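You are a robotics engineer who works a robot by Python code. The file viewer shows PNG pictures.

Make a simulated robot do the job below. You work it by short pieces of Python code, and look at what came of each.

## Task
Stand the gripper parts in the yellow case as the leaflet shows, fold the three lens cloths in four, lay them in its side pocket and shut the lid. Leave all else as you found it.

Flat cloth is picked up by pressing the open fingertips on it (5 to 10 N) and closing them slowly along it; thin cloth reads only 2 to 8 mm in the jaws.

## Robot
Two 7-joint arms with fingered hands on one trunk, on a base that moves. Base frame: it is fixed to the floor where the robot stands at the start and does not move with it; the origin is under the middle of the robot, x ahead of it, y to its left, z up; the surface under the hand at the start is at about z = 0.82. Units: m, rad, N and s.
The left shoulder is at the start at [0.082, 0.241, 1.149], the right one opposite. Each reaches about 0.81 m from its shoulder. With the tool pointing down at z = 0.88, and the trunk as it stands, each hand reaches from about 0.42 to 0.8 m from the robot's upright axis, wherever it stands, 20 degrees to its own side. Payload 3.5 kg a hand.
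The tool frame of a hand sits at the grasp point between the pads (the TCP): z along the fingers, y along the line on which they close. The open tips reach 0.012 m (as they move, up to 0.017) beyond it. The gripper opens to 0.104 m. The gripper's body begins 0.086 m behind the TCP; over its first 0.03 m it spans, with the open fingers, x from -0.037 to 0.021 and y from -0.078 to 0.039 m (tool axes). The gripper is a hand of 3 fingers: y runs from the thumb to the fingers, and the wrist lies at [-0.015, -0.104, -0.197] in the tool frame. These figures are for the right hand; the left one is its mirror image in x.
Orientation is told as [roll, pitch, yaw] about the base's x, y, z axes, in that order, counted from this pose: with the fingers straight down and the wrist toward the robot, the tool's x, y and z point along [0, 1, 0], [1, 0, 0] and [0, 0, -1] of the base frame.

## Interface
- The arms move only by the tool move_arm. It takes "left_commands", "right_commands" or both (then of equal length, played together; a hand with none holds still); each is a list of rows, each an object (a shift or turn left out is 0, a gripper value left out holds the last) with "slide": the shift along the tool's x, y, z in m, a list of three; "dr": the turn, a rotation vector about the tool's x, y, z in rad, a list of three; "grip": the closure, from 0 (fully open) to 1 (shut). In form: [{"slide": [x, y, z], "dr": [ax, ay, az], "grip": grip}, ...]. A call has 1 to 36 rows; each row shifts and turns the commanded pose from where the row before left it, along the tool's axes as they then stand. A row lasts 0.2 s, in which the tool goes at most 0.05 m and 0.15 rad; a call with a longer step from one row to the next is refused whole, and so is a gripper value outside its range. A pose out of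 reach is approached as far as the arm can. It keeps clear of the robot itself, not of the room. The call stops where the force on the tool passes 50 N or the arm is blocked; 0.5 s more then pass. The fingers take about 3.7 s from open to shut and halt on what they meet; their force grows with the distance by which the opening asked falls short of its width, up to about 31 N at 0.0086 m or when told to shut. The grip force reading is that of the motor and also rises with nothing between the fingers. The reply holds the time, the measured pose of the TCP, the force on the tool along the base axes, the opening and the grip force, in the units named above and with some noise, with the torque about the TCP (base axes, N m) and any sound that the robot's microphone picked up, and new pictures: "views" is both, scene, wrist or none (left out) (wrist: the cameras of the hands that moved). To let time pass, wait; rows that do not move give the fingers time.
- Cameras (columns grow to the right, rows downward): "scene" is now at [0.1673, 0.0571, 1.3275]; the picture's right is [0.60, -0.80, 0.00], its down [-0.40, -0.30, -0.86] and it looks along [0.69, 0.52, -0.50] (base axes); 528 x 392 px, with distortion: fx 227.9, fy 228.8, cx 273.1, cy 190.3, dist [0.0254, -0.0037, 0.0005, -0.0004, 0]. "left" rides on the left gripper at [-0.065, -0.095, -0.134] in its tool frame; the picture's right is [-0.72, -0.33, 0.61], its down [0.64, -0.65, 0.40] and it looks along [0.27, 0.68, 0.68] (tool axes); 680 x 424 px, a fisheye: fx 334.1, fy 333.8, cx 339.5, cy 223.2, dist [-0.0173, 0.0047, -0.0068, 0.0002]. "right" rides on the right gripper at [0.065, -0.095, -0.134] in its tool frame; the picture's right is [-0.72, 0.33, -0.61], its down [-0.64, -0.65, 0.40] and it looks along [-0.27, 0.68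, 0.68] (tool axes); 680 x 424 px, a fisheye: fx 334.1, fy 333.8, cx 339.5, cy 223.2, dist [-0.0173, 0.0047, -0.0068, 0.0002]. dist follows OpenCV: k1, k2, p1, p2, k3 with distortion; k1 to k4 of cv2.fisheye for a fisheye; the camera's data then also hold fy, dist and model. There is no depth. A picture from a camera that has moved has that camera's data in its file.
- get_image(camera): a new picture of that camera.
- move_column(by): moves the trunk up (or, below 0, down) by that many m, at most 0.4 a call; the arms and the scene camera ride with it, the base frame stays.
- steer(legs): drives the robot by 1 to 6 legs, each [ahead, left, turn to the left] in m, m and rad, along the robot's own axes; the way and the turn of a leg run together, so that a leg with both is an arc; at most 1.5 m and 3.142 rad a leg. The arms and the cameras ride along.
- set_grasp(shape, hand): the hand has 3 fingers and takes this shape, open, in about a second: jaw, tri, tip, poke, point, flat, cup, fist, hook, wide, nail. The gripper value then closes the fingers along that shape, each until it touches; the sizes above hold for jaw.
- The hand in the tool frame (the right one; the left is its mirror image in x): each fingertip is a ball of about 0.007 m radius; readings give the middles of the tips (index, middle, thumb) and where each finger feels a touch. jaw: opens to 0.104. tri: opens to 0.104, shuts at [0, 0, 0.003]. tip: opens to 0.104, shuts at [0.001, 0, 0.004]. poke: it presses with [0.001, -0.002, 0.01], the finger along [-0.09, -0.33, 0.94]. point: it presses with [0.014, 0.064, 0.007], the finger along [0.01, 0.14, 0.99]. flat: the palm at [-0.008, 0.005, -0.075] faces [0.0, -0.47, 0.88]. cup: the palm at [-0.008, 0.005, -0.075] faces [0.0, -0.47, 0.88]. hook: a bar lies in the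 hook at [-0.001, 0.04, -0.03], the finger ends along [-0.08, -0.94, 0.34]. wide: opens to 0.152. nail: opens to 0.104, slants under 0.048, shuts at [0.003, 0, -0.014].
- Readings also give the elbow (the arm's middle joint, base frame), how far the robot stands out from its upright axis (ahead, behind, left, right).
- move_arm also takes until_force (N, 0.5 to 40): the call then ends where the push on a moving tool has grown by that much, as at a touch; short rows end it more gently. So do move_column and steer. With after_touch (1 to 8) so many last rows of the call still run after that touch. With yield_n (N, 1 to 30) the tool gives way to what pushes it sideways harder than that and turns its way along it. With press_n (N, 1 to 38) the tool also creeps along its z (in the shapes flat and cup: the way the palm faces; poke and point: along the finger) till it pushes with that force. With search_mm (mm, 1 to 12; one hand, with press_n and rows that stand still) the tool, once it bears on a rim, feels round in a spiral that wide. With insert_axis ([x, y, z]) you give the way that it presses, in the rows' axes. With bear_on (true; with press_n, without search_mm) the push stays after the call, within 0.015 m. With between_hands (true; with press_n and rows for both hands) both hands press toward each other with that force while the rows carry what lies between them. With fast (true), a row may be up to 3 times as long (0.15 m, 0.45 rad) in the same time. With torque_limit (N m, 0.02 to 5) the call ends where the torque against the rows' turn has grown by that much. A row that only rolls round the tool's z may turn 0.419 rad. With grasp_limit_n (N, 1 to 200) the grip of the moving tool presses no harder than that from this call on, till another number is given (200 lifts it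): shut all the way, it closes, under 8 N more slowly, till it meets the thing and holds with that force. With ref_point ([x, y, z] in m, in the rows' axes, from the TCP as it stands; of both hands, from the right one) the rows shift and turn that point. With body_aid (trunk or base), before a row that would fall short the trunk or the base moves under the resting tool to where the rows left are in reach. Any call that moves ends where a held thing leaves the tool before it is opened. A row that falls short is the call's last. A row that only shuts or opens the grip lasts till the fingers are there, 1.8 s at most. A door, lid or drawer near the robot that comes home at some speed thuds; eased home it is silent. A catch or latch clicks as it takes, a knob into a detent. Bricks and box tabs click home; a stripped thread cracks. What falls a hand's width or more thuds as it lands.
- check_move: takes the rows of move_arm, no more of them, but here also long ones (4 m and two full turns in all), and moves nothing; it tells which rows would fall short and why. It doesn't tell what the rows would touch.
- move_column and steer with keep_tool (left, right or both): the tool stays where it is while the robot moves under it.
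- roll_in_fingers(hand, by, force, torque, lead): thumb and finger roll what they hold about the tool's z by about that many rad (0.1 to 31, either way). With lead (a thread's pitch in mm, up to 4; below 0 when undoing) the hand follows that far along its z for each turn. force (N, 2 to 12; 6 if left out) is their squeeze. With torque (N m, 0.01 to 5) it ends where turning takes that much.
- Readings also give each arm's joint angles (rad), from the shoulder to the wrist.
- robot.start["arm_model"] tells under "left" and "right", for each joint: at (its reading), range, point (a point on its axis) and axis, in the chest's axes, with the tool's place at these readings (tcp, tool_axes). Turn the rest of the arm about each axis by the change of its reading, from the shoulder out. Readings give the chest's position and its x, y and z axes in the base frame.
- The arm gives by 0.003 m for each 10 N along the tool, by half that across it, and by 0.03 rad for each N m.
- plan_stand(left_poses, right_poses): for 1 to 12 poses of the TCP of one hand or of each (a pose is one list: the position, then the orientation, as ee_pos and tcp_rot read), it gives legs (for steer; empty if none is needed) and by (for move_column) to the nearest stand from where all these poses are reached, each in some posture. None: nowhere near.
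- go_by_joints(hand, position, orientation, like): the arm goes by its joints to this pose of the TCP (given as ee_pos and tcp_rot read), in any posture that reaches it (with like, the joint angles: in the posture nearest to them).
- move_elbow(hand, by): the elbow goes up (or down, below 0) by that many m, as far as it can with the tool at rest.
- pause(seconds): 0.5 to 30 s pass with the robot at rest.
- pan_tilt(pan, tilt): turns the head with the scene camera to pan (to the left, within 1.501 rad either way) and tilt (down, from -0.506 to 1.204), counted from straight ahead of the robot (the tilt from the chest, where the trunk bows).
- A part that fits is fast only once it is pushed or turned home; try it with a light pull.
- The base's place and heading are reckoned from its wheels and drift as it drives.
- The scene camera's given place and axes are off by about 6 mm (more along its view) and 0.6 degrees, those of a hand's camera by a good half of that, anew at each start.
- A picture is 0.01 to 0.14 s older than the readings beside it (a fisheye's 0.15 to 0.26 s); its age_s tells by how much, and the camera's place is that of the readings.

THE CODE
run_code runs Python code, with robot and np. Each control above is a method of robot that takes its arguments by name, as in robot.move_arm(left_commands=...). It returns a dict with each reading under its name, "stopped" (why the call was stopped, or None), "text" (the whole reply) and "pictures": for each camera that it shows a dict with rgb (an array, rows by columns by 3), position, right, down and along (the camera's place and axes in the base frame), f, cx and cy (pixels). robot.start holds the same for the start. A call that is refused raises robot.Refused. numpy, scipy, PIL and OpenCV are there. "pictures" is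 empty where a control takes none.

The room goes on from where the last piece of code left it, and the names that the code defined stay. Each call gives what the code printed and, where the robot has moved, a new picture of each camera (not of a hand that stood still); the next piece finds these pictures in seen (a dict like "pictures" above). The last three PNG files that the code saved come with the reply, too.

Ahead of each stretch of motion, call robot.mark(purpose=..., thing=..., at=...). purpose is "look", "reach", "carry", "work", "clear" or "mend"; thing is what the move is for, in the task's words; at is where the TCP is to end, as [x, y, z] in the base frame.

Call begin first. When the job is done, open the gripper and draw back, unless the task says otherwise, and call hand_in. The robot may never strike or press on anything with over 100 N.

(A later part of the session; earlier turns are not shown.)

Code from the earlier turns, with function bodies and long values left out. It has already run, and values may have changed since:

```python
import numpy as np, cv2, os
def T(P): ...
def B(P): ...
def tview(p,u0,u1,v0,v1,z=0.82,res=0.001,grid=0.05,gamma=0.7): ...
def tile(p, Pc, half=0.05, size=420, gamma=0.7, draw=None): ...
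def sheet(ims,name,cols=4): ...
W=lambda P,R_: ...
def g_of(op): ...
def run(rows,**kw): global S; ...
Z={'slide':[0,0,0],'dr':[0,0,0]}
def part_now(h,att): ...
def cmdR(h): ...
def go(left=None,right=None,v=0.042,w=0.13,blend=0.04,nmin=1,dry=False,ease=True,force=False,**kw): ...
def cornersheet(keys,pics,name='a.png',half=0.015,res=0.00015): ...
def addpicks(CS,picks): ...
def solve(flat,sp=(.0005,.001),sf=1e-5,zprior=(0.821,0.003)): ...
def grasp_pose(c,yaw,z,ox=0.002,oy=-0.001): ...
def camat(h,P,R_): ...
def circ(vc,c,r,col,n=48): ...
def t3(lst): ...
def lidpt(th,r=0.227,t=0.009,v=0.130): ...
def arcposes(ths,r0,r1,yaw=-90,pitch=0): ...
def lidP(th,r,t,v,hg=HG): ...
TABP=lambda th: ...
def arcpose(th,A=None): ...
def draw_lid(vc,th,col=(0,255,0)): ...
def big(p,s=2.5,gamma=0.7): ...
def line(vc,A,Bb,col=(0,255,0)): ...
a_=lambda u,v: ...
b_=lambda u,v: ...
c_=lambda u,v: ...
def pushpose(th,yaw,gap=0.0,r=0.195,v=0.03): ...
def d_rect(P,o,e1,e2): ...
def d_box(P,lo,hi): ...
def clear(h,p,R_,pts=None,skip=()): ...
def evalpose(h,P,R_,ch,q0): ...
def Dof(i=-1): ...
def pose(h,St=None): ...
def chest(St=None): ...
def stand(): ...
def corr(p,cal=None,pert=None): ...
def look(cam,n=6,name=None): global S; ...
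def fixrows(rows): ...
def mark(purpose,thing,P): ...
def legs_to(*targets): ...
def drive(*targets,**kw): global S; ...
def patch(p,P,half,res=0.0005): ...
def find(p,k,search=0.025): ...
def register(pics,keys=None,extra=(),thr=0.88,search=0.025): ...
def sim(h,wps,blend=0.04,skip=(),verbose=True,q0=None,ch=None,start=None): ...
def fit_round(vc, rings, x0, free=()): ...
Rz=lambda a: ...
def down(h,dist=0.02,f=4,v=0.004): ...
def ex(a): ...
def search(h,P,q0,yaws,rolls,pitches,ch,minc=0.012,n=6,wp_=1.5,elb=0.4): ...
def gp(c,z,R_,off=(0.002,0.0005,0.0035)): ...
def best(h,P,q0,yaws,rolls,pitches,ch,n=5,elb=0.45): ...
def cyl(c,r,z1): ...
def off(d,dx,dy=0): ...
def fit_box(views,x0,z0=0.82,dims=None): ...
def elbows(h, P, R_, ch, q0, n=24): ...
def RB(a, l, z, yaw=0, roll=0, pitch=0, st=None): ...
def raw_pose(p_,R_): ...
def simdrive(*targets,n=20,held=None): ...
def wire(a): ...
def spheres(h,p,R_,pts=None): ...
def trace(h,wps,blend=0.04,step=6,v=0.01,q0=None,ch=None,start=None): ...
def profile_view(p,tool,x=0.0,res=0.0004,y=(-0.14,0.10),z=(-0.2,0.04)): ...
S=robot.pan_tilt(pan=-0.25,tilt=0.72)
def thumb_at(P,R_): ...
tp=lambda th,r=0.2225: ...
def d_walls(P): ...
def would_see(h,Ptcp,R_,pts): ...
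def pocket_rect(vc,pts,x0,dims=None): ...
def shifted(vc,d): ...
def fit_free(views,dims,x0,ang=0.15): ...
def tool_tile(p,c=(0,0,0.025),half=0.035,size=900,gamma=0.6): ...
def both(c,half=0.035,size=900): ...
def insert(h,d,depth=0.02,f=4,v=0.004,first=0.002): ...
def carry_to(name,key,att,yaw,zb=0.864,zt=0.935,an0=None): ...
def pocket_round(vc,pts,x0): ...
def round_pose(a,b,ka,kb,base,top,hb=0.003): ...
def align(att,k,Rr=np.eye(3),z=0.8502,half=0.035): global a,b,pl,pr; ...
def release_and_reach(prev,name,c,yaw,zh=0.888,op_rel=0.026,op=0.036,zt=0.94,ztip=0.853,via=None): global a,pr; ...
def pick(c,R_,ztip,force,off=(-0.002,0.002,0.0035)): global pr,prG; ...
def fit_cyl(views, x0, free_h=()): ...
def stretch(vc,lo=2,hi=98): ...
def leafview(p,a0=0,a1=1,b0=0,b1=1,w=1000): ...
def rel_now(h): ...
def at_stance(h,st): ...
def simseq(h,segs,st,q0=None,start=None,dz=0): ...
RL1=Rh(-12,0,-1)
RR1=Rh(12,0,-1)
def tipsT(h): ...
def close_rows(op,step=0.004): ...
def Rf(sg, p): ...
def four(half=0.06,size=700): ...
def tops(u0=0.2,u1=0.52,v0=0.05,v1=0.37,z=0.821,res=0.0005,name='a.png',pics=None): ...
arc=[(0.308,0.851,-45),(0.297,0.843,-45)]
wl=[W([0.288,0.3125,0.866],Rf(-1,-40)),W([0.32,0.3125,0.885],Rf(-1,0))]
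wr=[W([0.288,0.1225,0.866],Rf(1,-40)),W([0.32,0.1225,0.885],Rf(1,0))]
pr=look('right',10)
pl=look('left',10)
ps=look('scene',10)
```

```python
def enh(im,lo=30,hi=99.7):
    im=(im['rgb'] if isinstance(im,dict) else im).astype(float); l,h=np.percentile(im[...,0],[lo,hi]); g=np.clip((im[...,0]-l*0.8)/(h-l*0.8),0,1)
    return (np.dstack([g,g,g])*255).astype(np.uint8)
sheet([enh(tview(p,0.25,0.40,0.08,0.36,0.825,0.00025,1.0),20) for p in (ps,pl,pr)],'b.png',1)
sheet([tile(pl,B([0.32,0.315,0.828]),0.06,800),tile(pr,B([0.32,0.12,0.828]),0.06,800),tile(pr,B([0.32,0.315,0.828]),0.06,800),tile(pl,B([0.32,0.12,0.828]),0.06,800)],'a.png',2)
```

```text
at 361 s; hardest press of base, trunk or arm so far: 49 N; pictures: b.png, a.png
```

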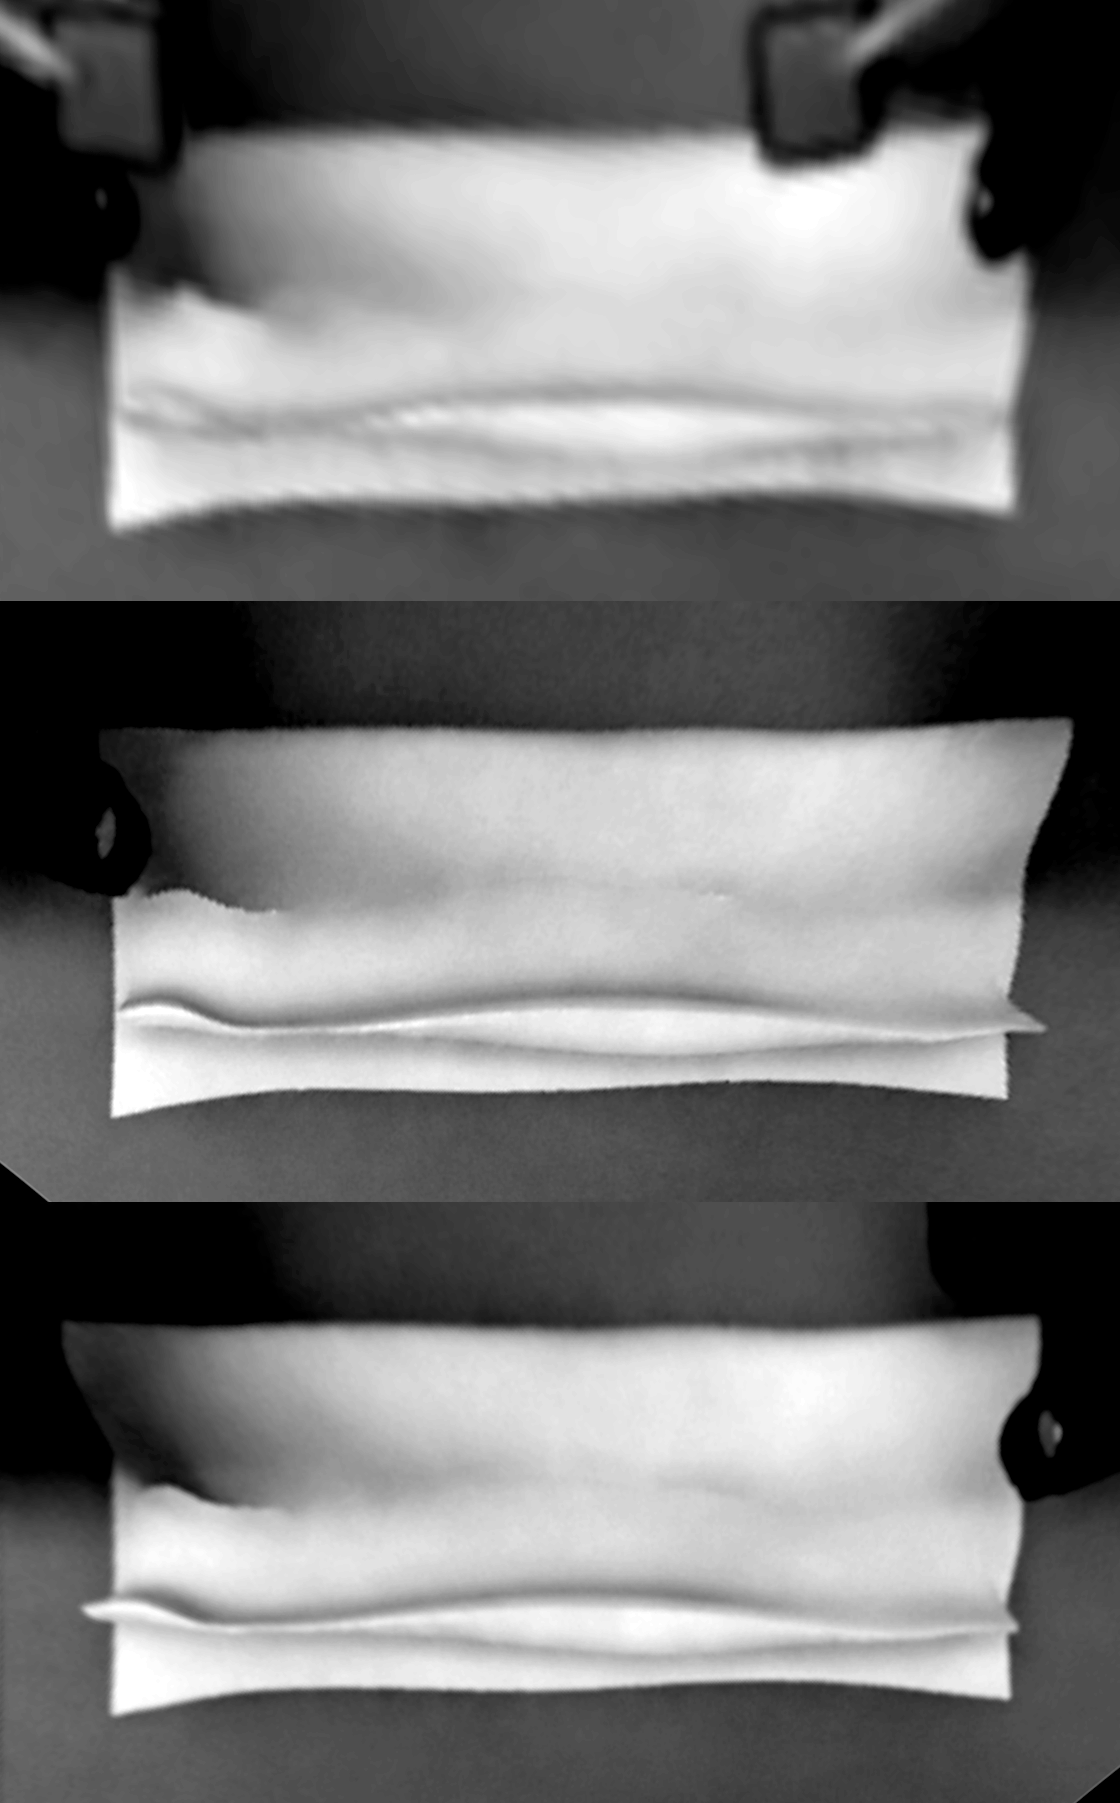

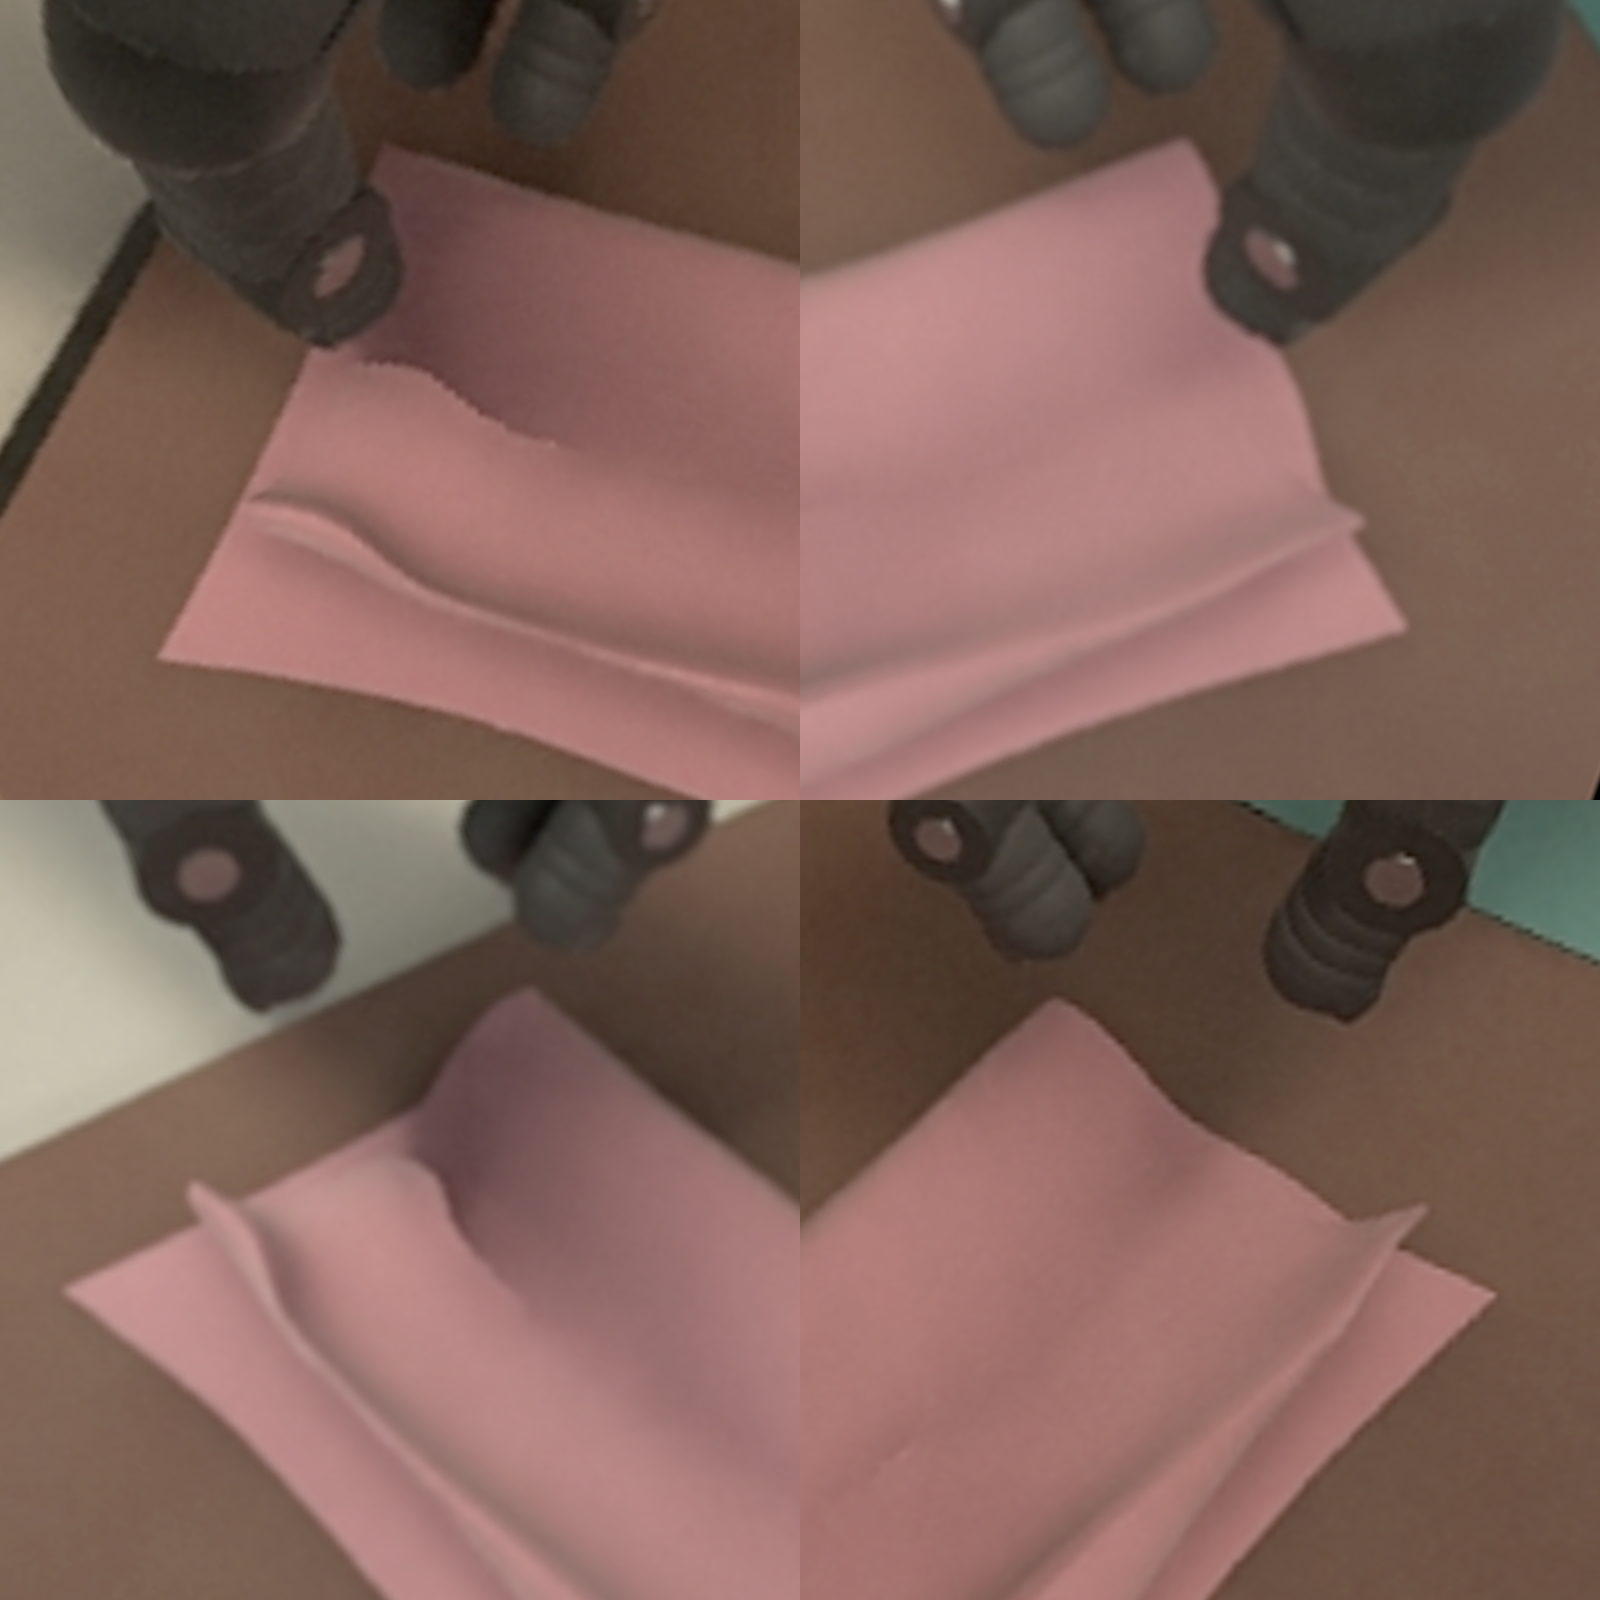

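```python
tA=tile(pl,B([0.32,0.315,0.828]),0.06,800); tB=tile(pr,B([0.32,0.12,0.828]),0.06,800); tC=tile(pr,B([0.32,0.315,0.828]),0.06,800); tD=tile(pl,B([0.32,0.12,0.828]),0.06,800)
for nm,a,b in(('L ridge tip',(tA,(255,497)),(tC,(192,385))),('L corner',(tA,(159,657)),(tC,(63,491))),('L loop',(tA,(386,144)),(tC,(528,188))),
              ('R ridge tip',(tB,(564,523)),(tD,(626,407))),('R corner',(tB,(608,630)),(tD,(697,495))),('R loop',(tB,(387,138)),(tD,(258,197)))):
    print(nm,t3([a,b]))
```

```text
L ridge tip (array([0.2911, 0.325 , 0.8408]), [0.0002, 0.0002])
L corner (array([0.2715, 0.3323, 0.8245]), [0.0002, 0.0002])
L loop (array([0.3575, 0.3311, 0.8395]), [0.0004, 0.0004])
R ridge tip (array([0.2879, 0.1094, 0.8366]), [0.0, 0.0])
R corner (array([0.276 , 0.1071, 0.8235]), [0.0001, 0.0001])
R loop (array([0.3582, 0.1057, 0.84  ]), [0.0004, 0.0004])
at 361 s; hardest press of base, trunk or arm so far: 49 N; pictures: none, as the robot has not moved
```

```python
PL=np.array([0.294,0.311,0.8345]); PR=np.array([0.290,0.124,0.8345])
mark('mend','pink lens cloth',PL)
r=go(left=dict(wps=[W(PL+[0.002,0,0.02],RL1),W(PL,RL1)]),right=dict(wps=[W(PR+[0.002,0,0.02],RR1),W(PR,RR1)]),blend=0.01,v=0.025)
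rows=close_rows(0.0228,0.006)
r=run({'left':rows,'right':rows})
pr=look('right'); pl=look('left'); four()
```

```text
check(3 rows): every row is in reach
t 361.7 stopped: None
left T [0.2935 0.3116 0.8347] rpy [  0.   -1.1 -12.2] F [0.4, 0.5, 0.7] op 0.0225 gf 0.1 q [ 1.74  0.61 -2.    1.97  0.66 -1.03  1.53]
right T [0.2897 0.1242 0.8349] rpy [-0.  -0.5 12. ] F [0.0, -0.3, 0.7] op 0.0231 gf 0.0 q [ 1.36  0.58 -1.54  1.94  0.59 -1.28  1.26]
  > left joints allow a turn about the tool's z of: [0.698, -2.094]
  > right joints allow a turn about the tool's z of: [2.094, -3.491]
  > hardest press of base, trunk or arm so far: 49 N
  > stops so far: 1
t 364.1 stopped: None
left T [0.2942 0.3111 0.8345] rpy [  0.1  -0.8 -11.8] F [2.6, -1.1, 0.5] op 0.0048 gf 25.0 q [ 1.74  0.6  -2.    1.96  0.68 -1.03  1.52]
right T [0.2898 0.1241 0.835 ] rpy [-0.  -0.5 12. ] F [-0.1, 0.4, 0.5] op 0.0055 gf 25.1 q [ 1.36  0.58 -1.54  1.94  0.6  -1.28  1.26]
  > left_mean force: [0.19, -0.03, 0.61]
  > right_mean force: [-0.24, 0.09, 0.57]
  > left joints allow a turn about the tool's z of: [0.698, -2.094]
  > right joints allow a turn about the tool's z of: [2.094, -3.491]
  > hardest press of base, trunk or arm so far: 49 N
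  > stops so far: 1
at 365 s; hardest press of base, trunk or arm so far: 49 N; pictures: scene, right, left, a.png
```

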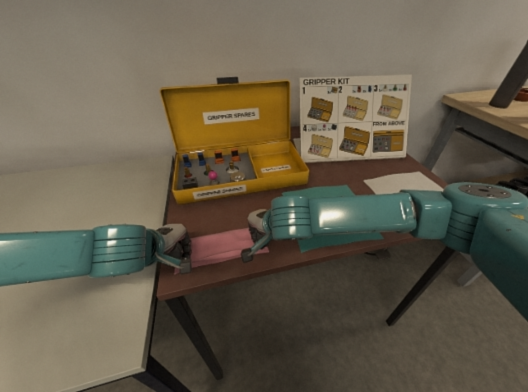

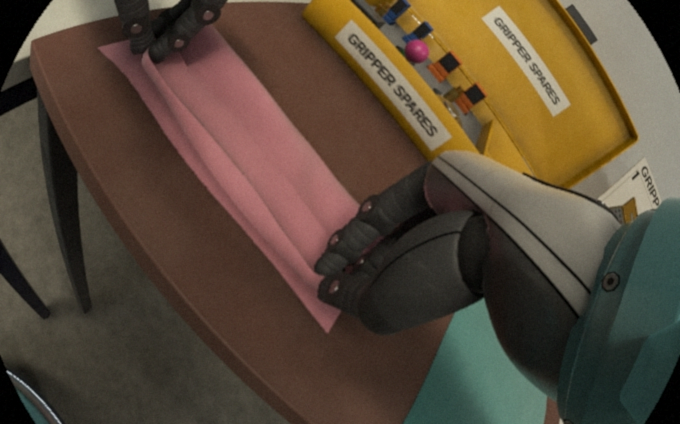

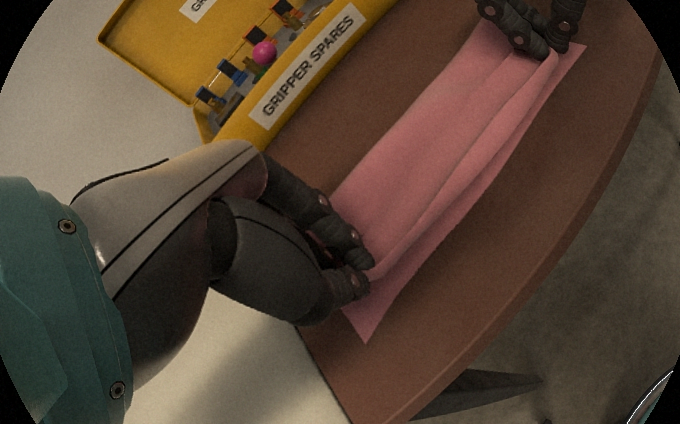

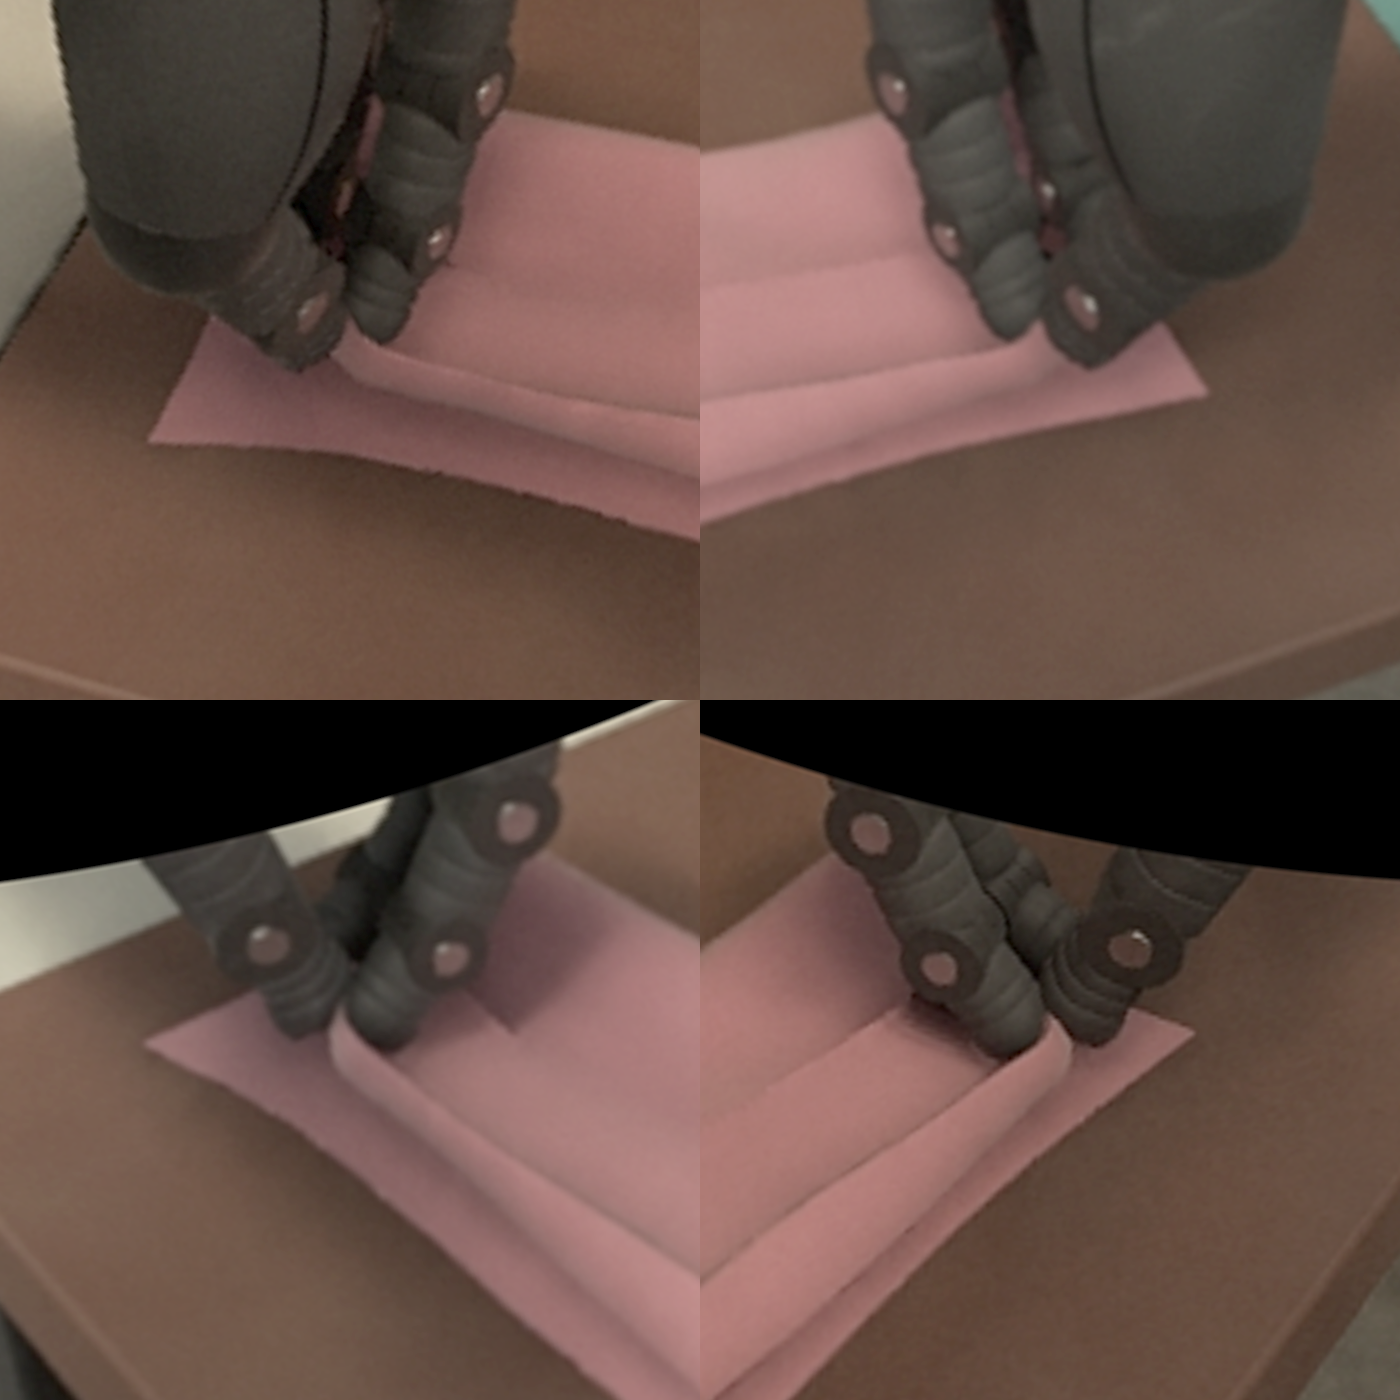

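```python
arc=[(0.305,0.868,0),(0.345,0.898,-3),(0.385,0.900,-6),(0.432,0.872,-12),(0.455,0.848,-15),(0.455,0.840,-15)]
wl=[W([u+0.001,0.311,z],Rf(-1,p)) for u,z,p in arc]; wr=[W([u,0.125,z],Rf(1,p)) for u,z,p in arc]
mark('mend','pink lens cloth',[0.455,0.311,0.84])
r=go(left=dict(wps=wl),right=dict(wps=wr),blend=0.015,v=0.02)
r=go(left=dict(wps=[W([0.452,0.311,0.843],Rf(-1,-15))],grip=g_of(0.018)),right=dict(wps=[W([0.451,0.125,0.843],Rf(1,-15))],grip=g_of(0.018)),nmin=3,ease=False)
wl=[W([0.445,0.311,0.866],Rf(-1,-12)),W([0.40,0.311,0.868],Rf(-1,0))]; wr=[W([0.444,0.125,0.866],Rf(1,-12)),W([0.40,0.125,0.868],Rf(1,0))]
mark('reach','pink lens cloth',[0.392,0.311,0.834])
r=go(left=dict(wps=wl,grip=g_of(0.036),gfrom=0.4),right=dict(wps=wr,grip=g_of(0.036),gfrom=0.4),blend=0.012,v=0.02)
pr=look('right'); pl=look('left'); ps=look('scene'); tops(name='b.png'); 
```

```text
check(13 rows): every row is in reach
t 367.7 stopped: None
left T [0.4559 0.3101 0.8402] rpy [  3.  -15.7 -12.5] F [0.5, 1.0, 1.3] op 0.0004 gf 24.6 q [ 1.64  0.42 -1.92  1.38  0.51 -0.73  1.41]
right T [0.4548 0.1248 0.84  ] rpy [ -3.3 -15.7  12.4] F [-0.6, -0.1, 1.4] op 0.0 gf 25.0 q [ 1.37  0.38 -1.49  1.34  0.42 -0.89  1.09]
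  > left joints allow a turn about the tool's z of: [0.698, -1.571]
  > right joints allow a turn about the tool's z of: [1.396, -0.524]
  > hardest press of base, trunk or arm so far: 49 N
  > stops so far: 1
check(3 rows): every row is in reach
t 369.5 stopped: None
left T [0.4525 0.3123 0.8431] rpy [  3.5 -15.8 -12.5] F [0.5, 1.4, 0.5] op 0.0193 gf 0.0 q [ 1.66  0.43 -1.95  1.4   0.5  -0.75  1.43]
right T [0.4516 0.1249 0.8434] rpy [ -3.3 -15.8  12.4] F [-0.4, -0.5, 0.4] op 0.0195 gf 0.0 q [ 1.39  0.39 -1.51  1.36  0.42 -0.9   1.12]
  > left joints allow a turn about the tool's z of: [0.698, -1.571]
  > right joints allow a turn about the tool's z of: [1.396, -0.524]
  > hardest press of base, trunk or arm so far: 49 N
  > stops so far: 1
check(5 rows): every row is in reach
t 371.0 stopped: None
left T [0.3991 0.3102 0.8678] rpy [ -0.2  -1.  -12. ] F [0.0, -0.2, 0.6] op 0.0359 gf 0.1 q [ 1.81  0.47 -1.98  1.52  1.   -0.82  1.18]
right T [0.3995 0.1244 0.8678] rpy [ 0.  -1.1 11.8] F [0.6, 0.4, -0.2] op 0.0363 gf 0.0 q [ 1.47  0.43 -1.47  1.48  0.79 -1.11  0.96]
  > left joints allow a turn about the tool's z of: [0.349, -1.745]
  > right joints allow a turn about the tool's z of: [1.571, -1.396]
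  > hardest press of base, trunk or arm so far: 49 N
  > stops so far: 1
at 371 s; hardest press of base, trunk or arm so far: 49 N; pictures: scene, right, left, b.png
```

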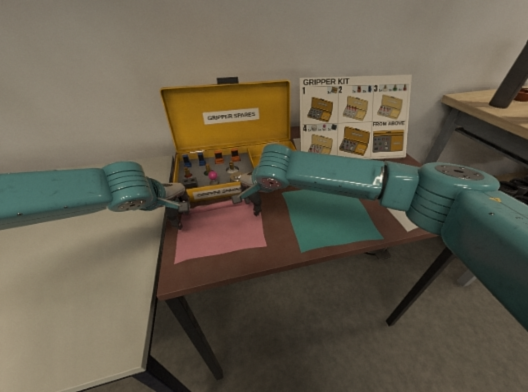

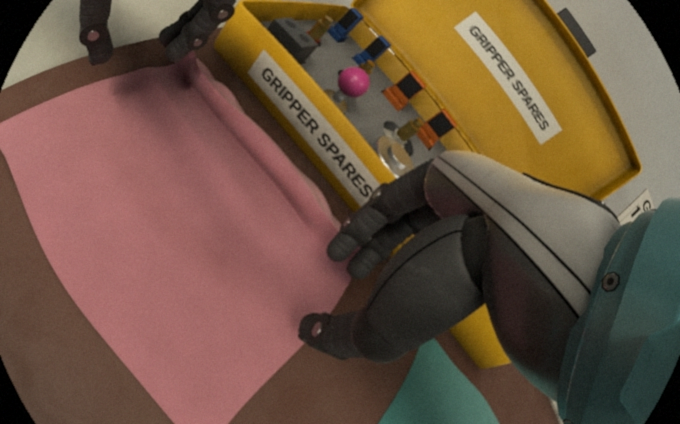

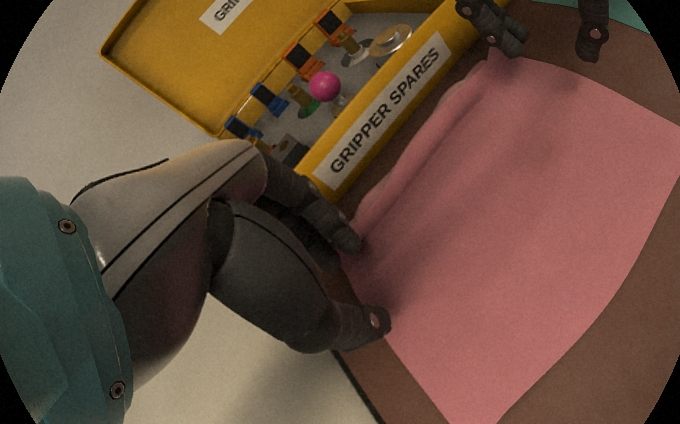

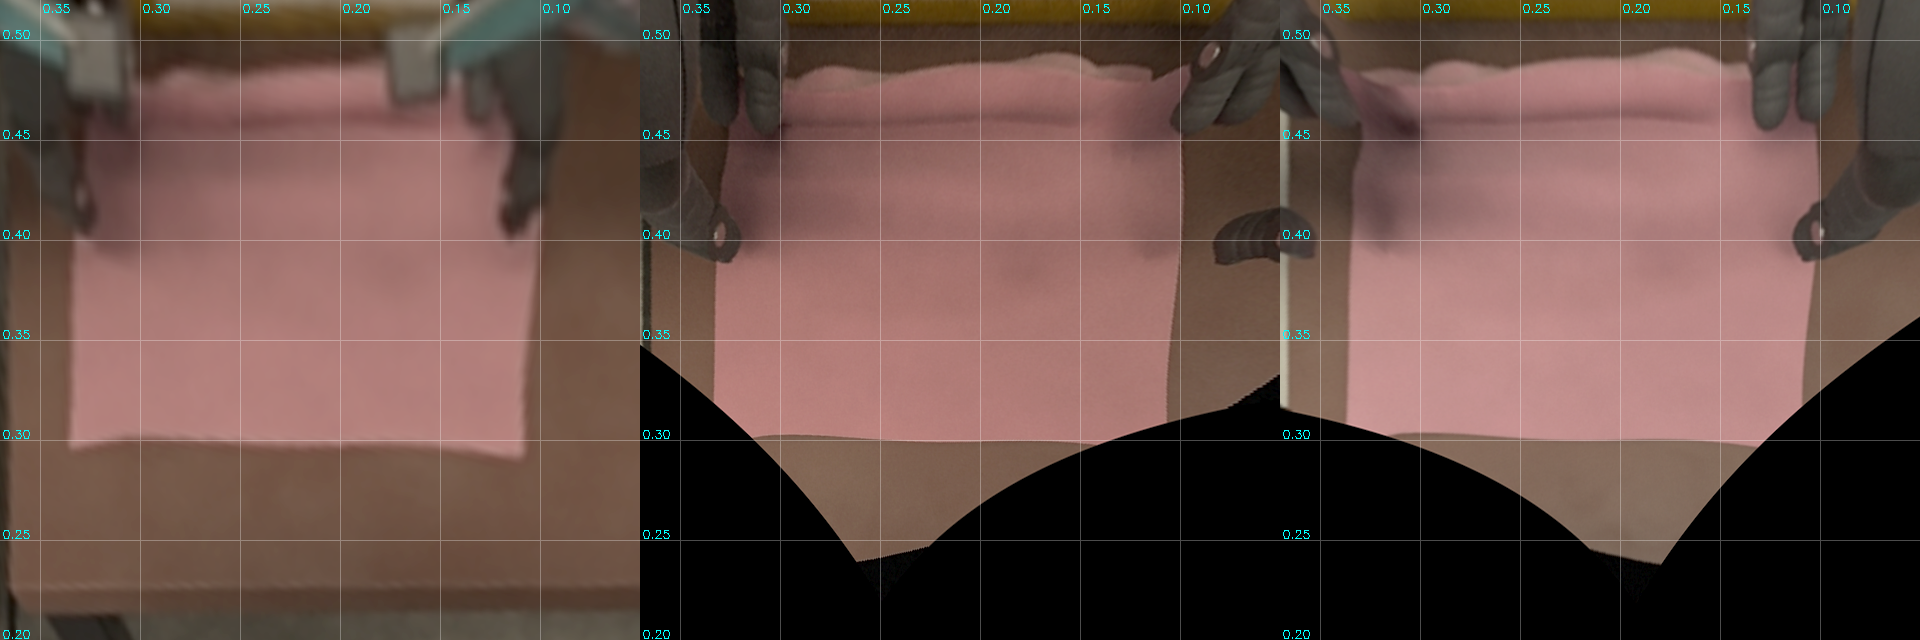

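```python
def pinch(spec,op,press=7,step=0.004):
    # spec: hand -> (table point at about touch height, rotation)
    r=go(**{h:dict(wps=[W(np.array(P)+[0,0,0.012],R_),W(P,R_)],grip=g_of(op)) for h,(P,R_) in spec.items()},blend=0.006,v=0.016)
    rows=[dict(Z),dict(Z)]+close_rows(op,step)
    r=run({h:rows for h in spec},press_n=press,grasp_limit_n=28)
    for h in spec: print(h,tipsT(h).round(4).tolist())
mark('reach','pink lens cloth',[0.415,0.311,0.833])
pinch({'left':([0.415,0.311,0.8335],RL1),'right':([0.411,0.122,0.834],RR1)},0.044)
pr=look('right'); pl=look('left'); four(0.08)
```

```text
check(3 rows): every row is in reach
t 372.6 stopped: None
left T [0.4148 0.3106 0.8335] rpy [ -0.1  -1.  -12. ] F [-0.1, 1.0, 0.4] op 0.0426 gf 0.0 q [ 1.73  0.42 -1.98  1.39  0.98 -0.76  1.15]
right T [0.411  0.1225 0.8336] rpy [ 0.  -1.1 12.3] F [-0.2, -0.1, 1.2] op 0.043 gf 0.0 q [ 1.44  0.4  -1.5   1.37  0.78 -1.01  0.94]
  > left joints allow a turn about the tool's z of: [0.349, -1.571]
  > right joints allow a turn about the tool's z of: [1.396, -1.222]
  > hardest press of base, trunk or arm so far: 49 N
  > stops so far: 1
t 378.8 stopped: None
left T [0.4156 0.3107 0.8311] rpy [  0.2  -1.3 -12. ] F [0.4, 1.8, 7.1] op 0.0038 gf 27.9 q [ 1.72  0.41 -1.97  1.38  0.97 -0.76  1.15]
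right T [0.4115 0.1229 0.8322] rpy [ 0.1 -1.4 12.3] F [0.1, 0.0, 6.6] op 0.0023 gf 28.2 q [ 1.43  0.4  -1.5   1.37  0.77 -1.    0.94]
  > left_mean force: [0.33, 0.75, 6.55]
  > right_mean force: [0.01, 0.37, 6.45]
  > left joints allow a turn about the tool's z of: [0.349, -1.396]
  > right joints allow a turn about the tool's z of: [1.396, -1.222]
  > hardest press of base, trunk or arm so far: 49 N
  > stops so far: 1
left [[0.4216, 0.3, 0.8273], [0.4222, 0.3208, 0.8296], [0.4104, 0.3101, 0.8296]]
right [[0.4167, 0.1298, 0.829], [0.4194, 0.1146, 0.8301], [0.4061, 0.1217, 0.8316]]
at 379 s; hardest press of base, trunk or arm so far: 49 N; pictures: scene, right, left, a.png
```

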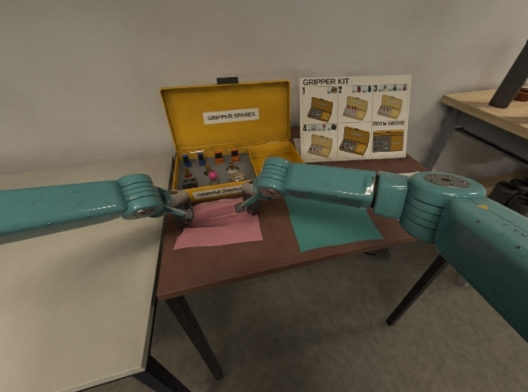

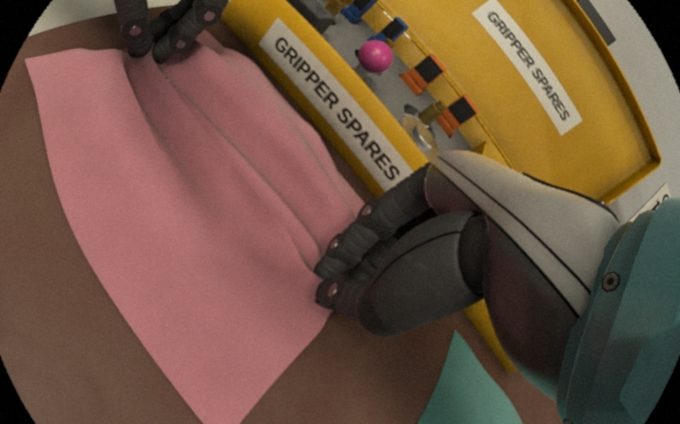

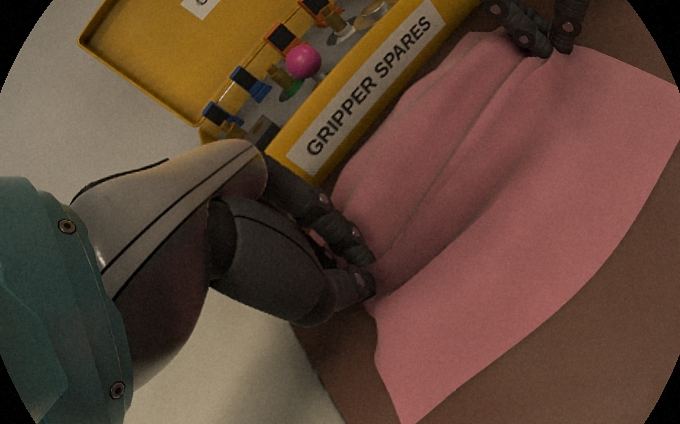

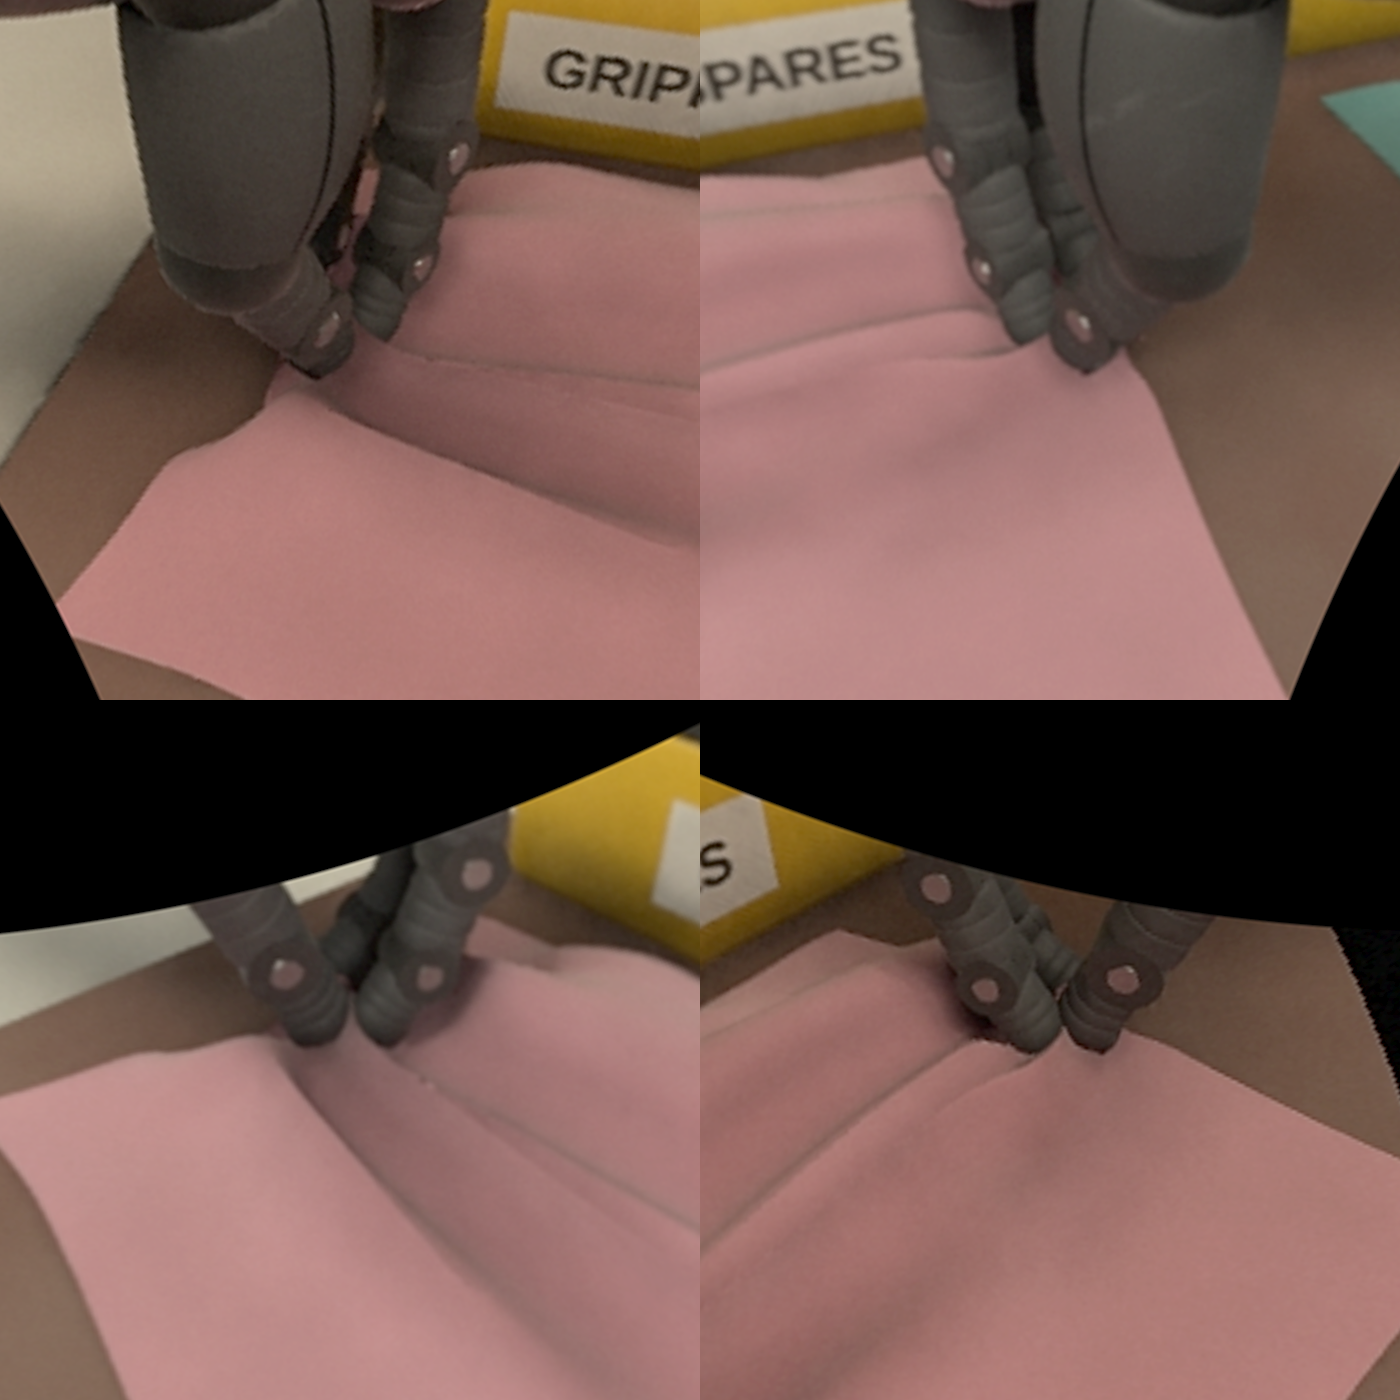

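```python
mark('work','pink lens cloth',[0.415,0.308,0.955])
wl=[W([0.4156,0.309,0.86],RL1),W([0.415,0.308,0.955],RL1)]; wr=[W([0.412,0.1245,0.86],RR1),W([0.414,0.1255,0.955],RR1)]
r=go(left=dict(wps=wl),right=dict(wps=wr),blend=0.01,v=0.018)
pr=look('right'); pl=look('left'); ps=look('scene')
sheet([tile(pl,B([0.415,0.25,0.89]),0.12,900),tile(pr,B([0.415,0.18,0.89]),0.12,900)],'a.png',2)
```

```text
check(9 rows): every row is in reach
t 381.6 stopped: None
left T [0.4144 0.3096 0.9499] rpy [ -0.2  -0.5 -12. ] F [-0.2, 0.4, 0.5] op 0.0002 gf 28.0 q [ 1.93  0.47 -1.88  1.48  1.22 -0.94  0.99]
right T [0.4128 0.1253 0.9508] rpy [ 0.1 -0.3 11.9] F [0.3, 0.2, -0.2] op 0.0019 gf 28.0 q [ 1.62  0.41 -1.4   1.44  0.96 -1.23  0.87]
  > left joints allow a turn about the tool's z of: [1.396, -1.571]
  > right joints allow a turn about the tool's z of: [1.571, -1.396]
  > hardest press of base, trunk or arm so far: 49 N
  > stops so far: 1
at 383 s; hardest press of base, trunk or arm so far: 49 N; pictures: scene, right, left, a.png
```

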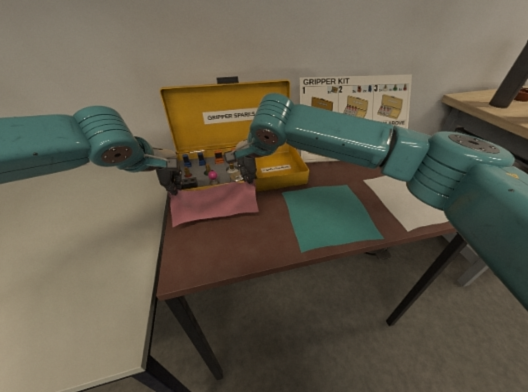

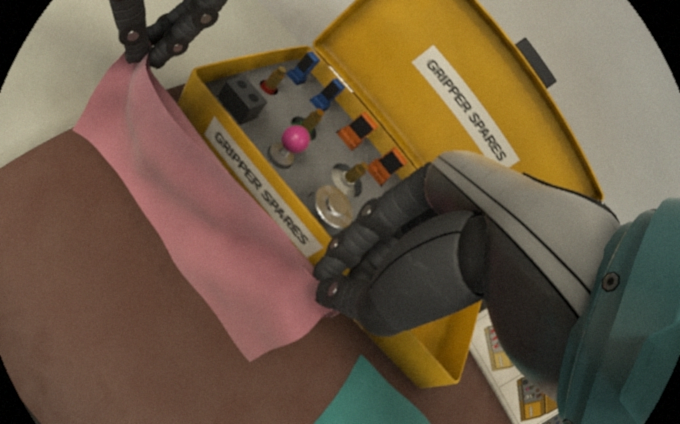

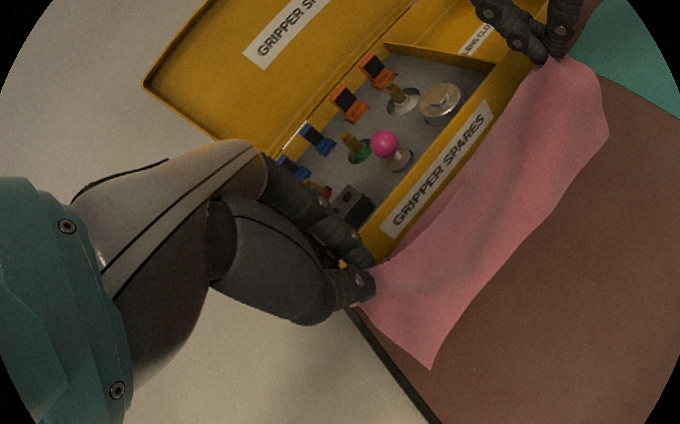

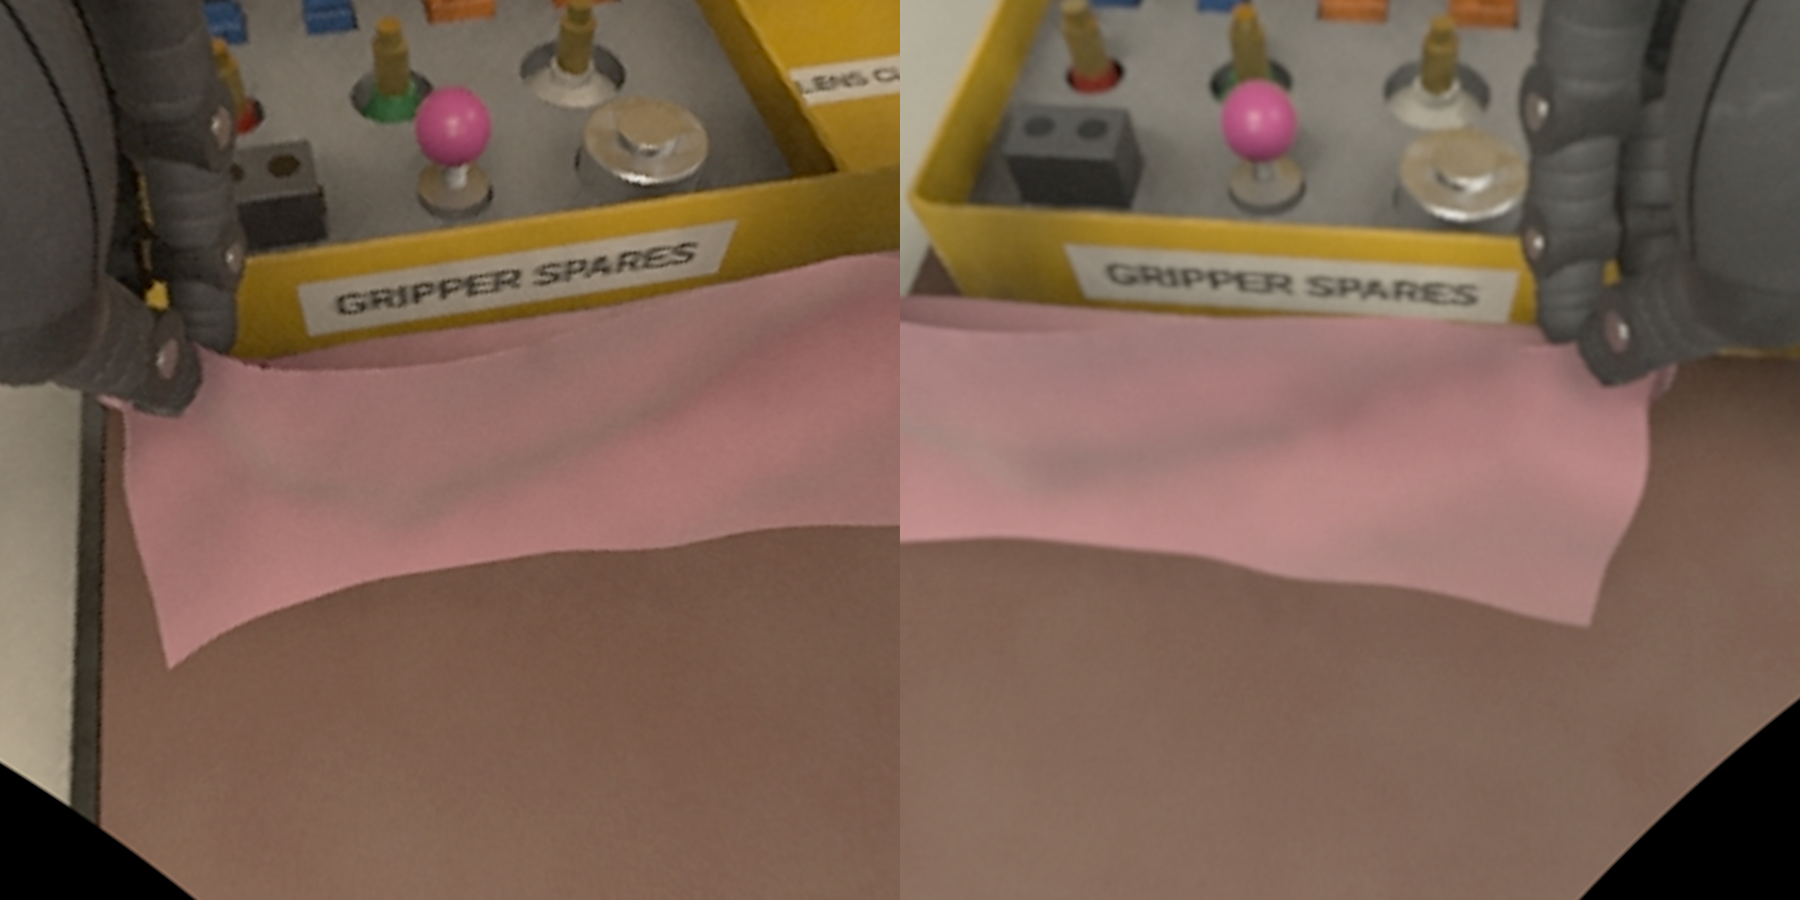

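```python
print(t3([(pl,(432,369)),(pr,(73,130))]),t3([(pl,(609,133)),(pr,(250,361))]))
print(tipsT('left').round(4),tipsT('right').round(4))
sheet([tile(ps,B([0.415,0.22,0.89]),0.16,900),tile(pl,B([0.415,0.12,0.91]),0.07,900)],'a.png',2)
```

```text
(array([0.3781, 0.3299, 0.8667]), [0.0012, 0.0012]) (array([0.3798, 0.1132, 0.8669]), [0.0002, 0.0002])
[[0.4212 0.3013 0.9463]
 [0.4209 0.3186 0.9475]
 [0.4102 0.3086 0.9476]] [[0.4173 0.1345 0.9482]
 [0.4208 0.1172 0.9486]
 [0.4097 0.1261 0.9497]]
at 383 s; hardest press of base, trunk or arm so far: 49 N; pictures: a.png
```

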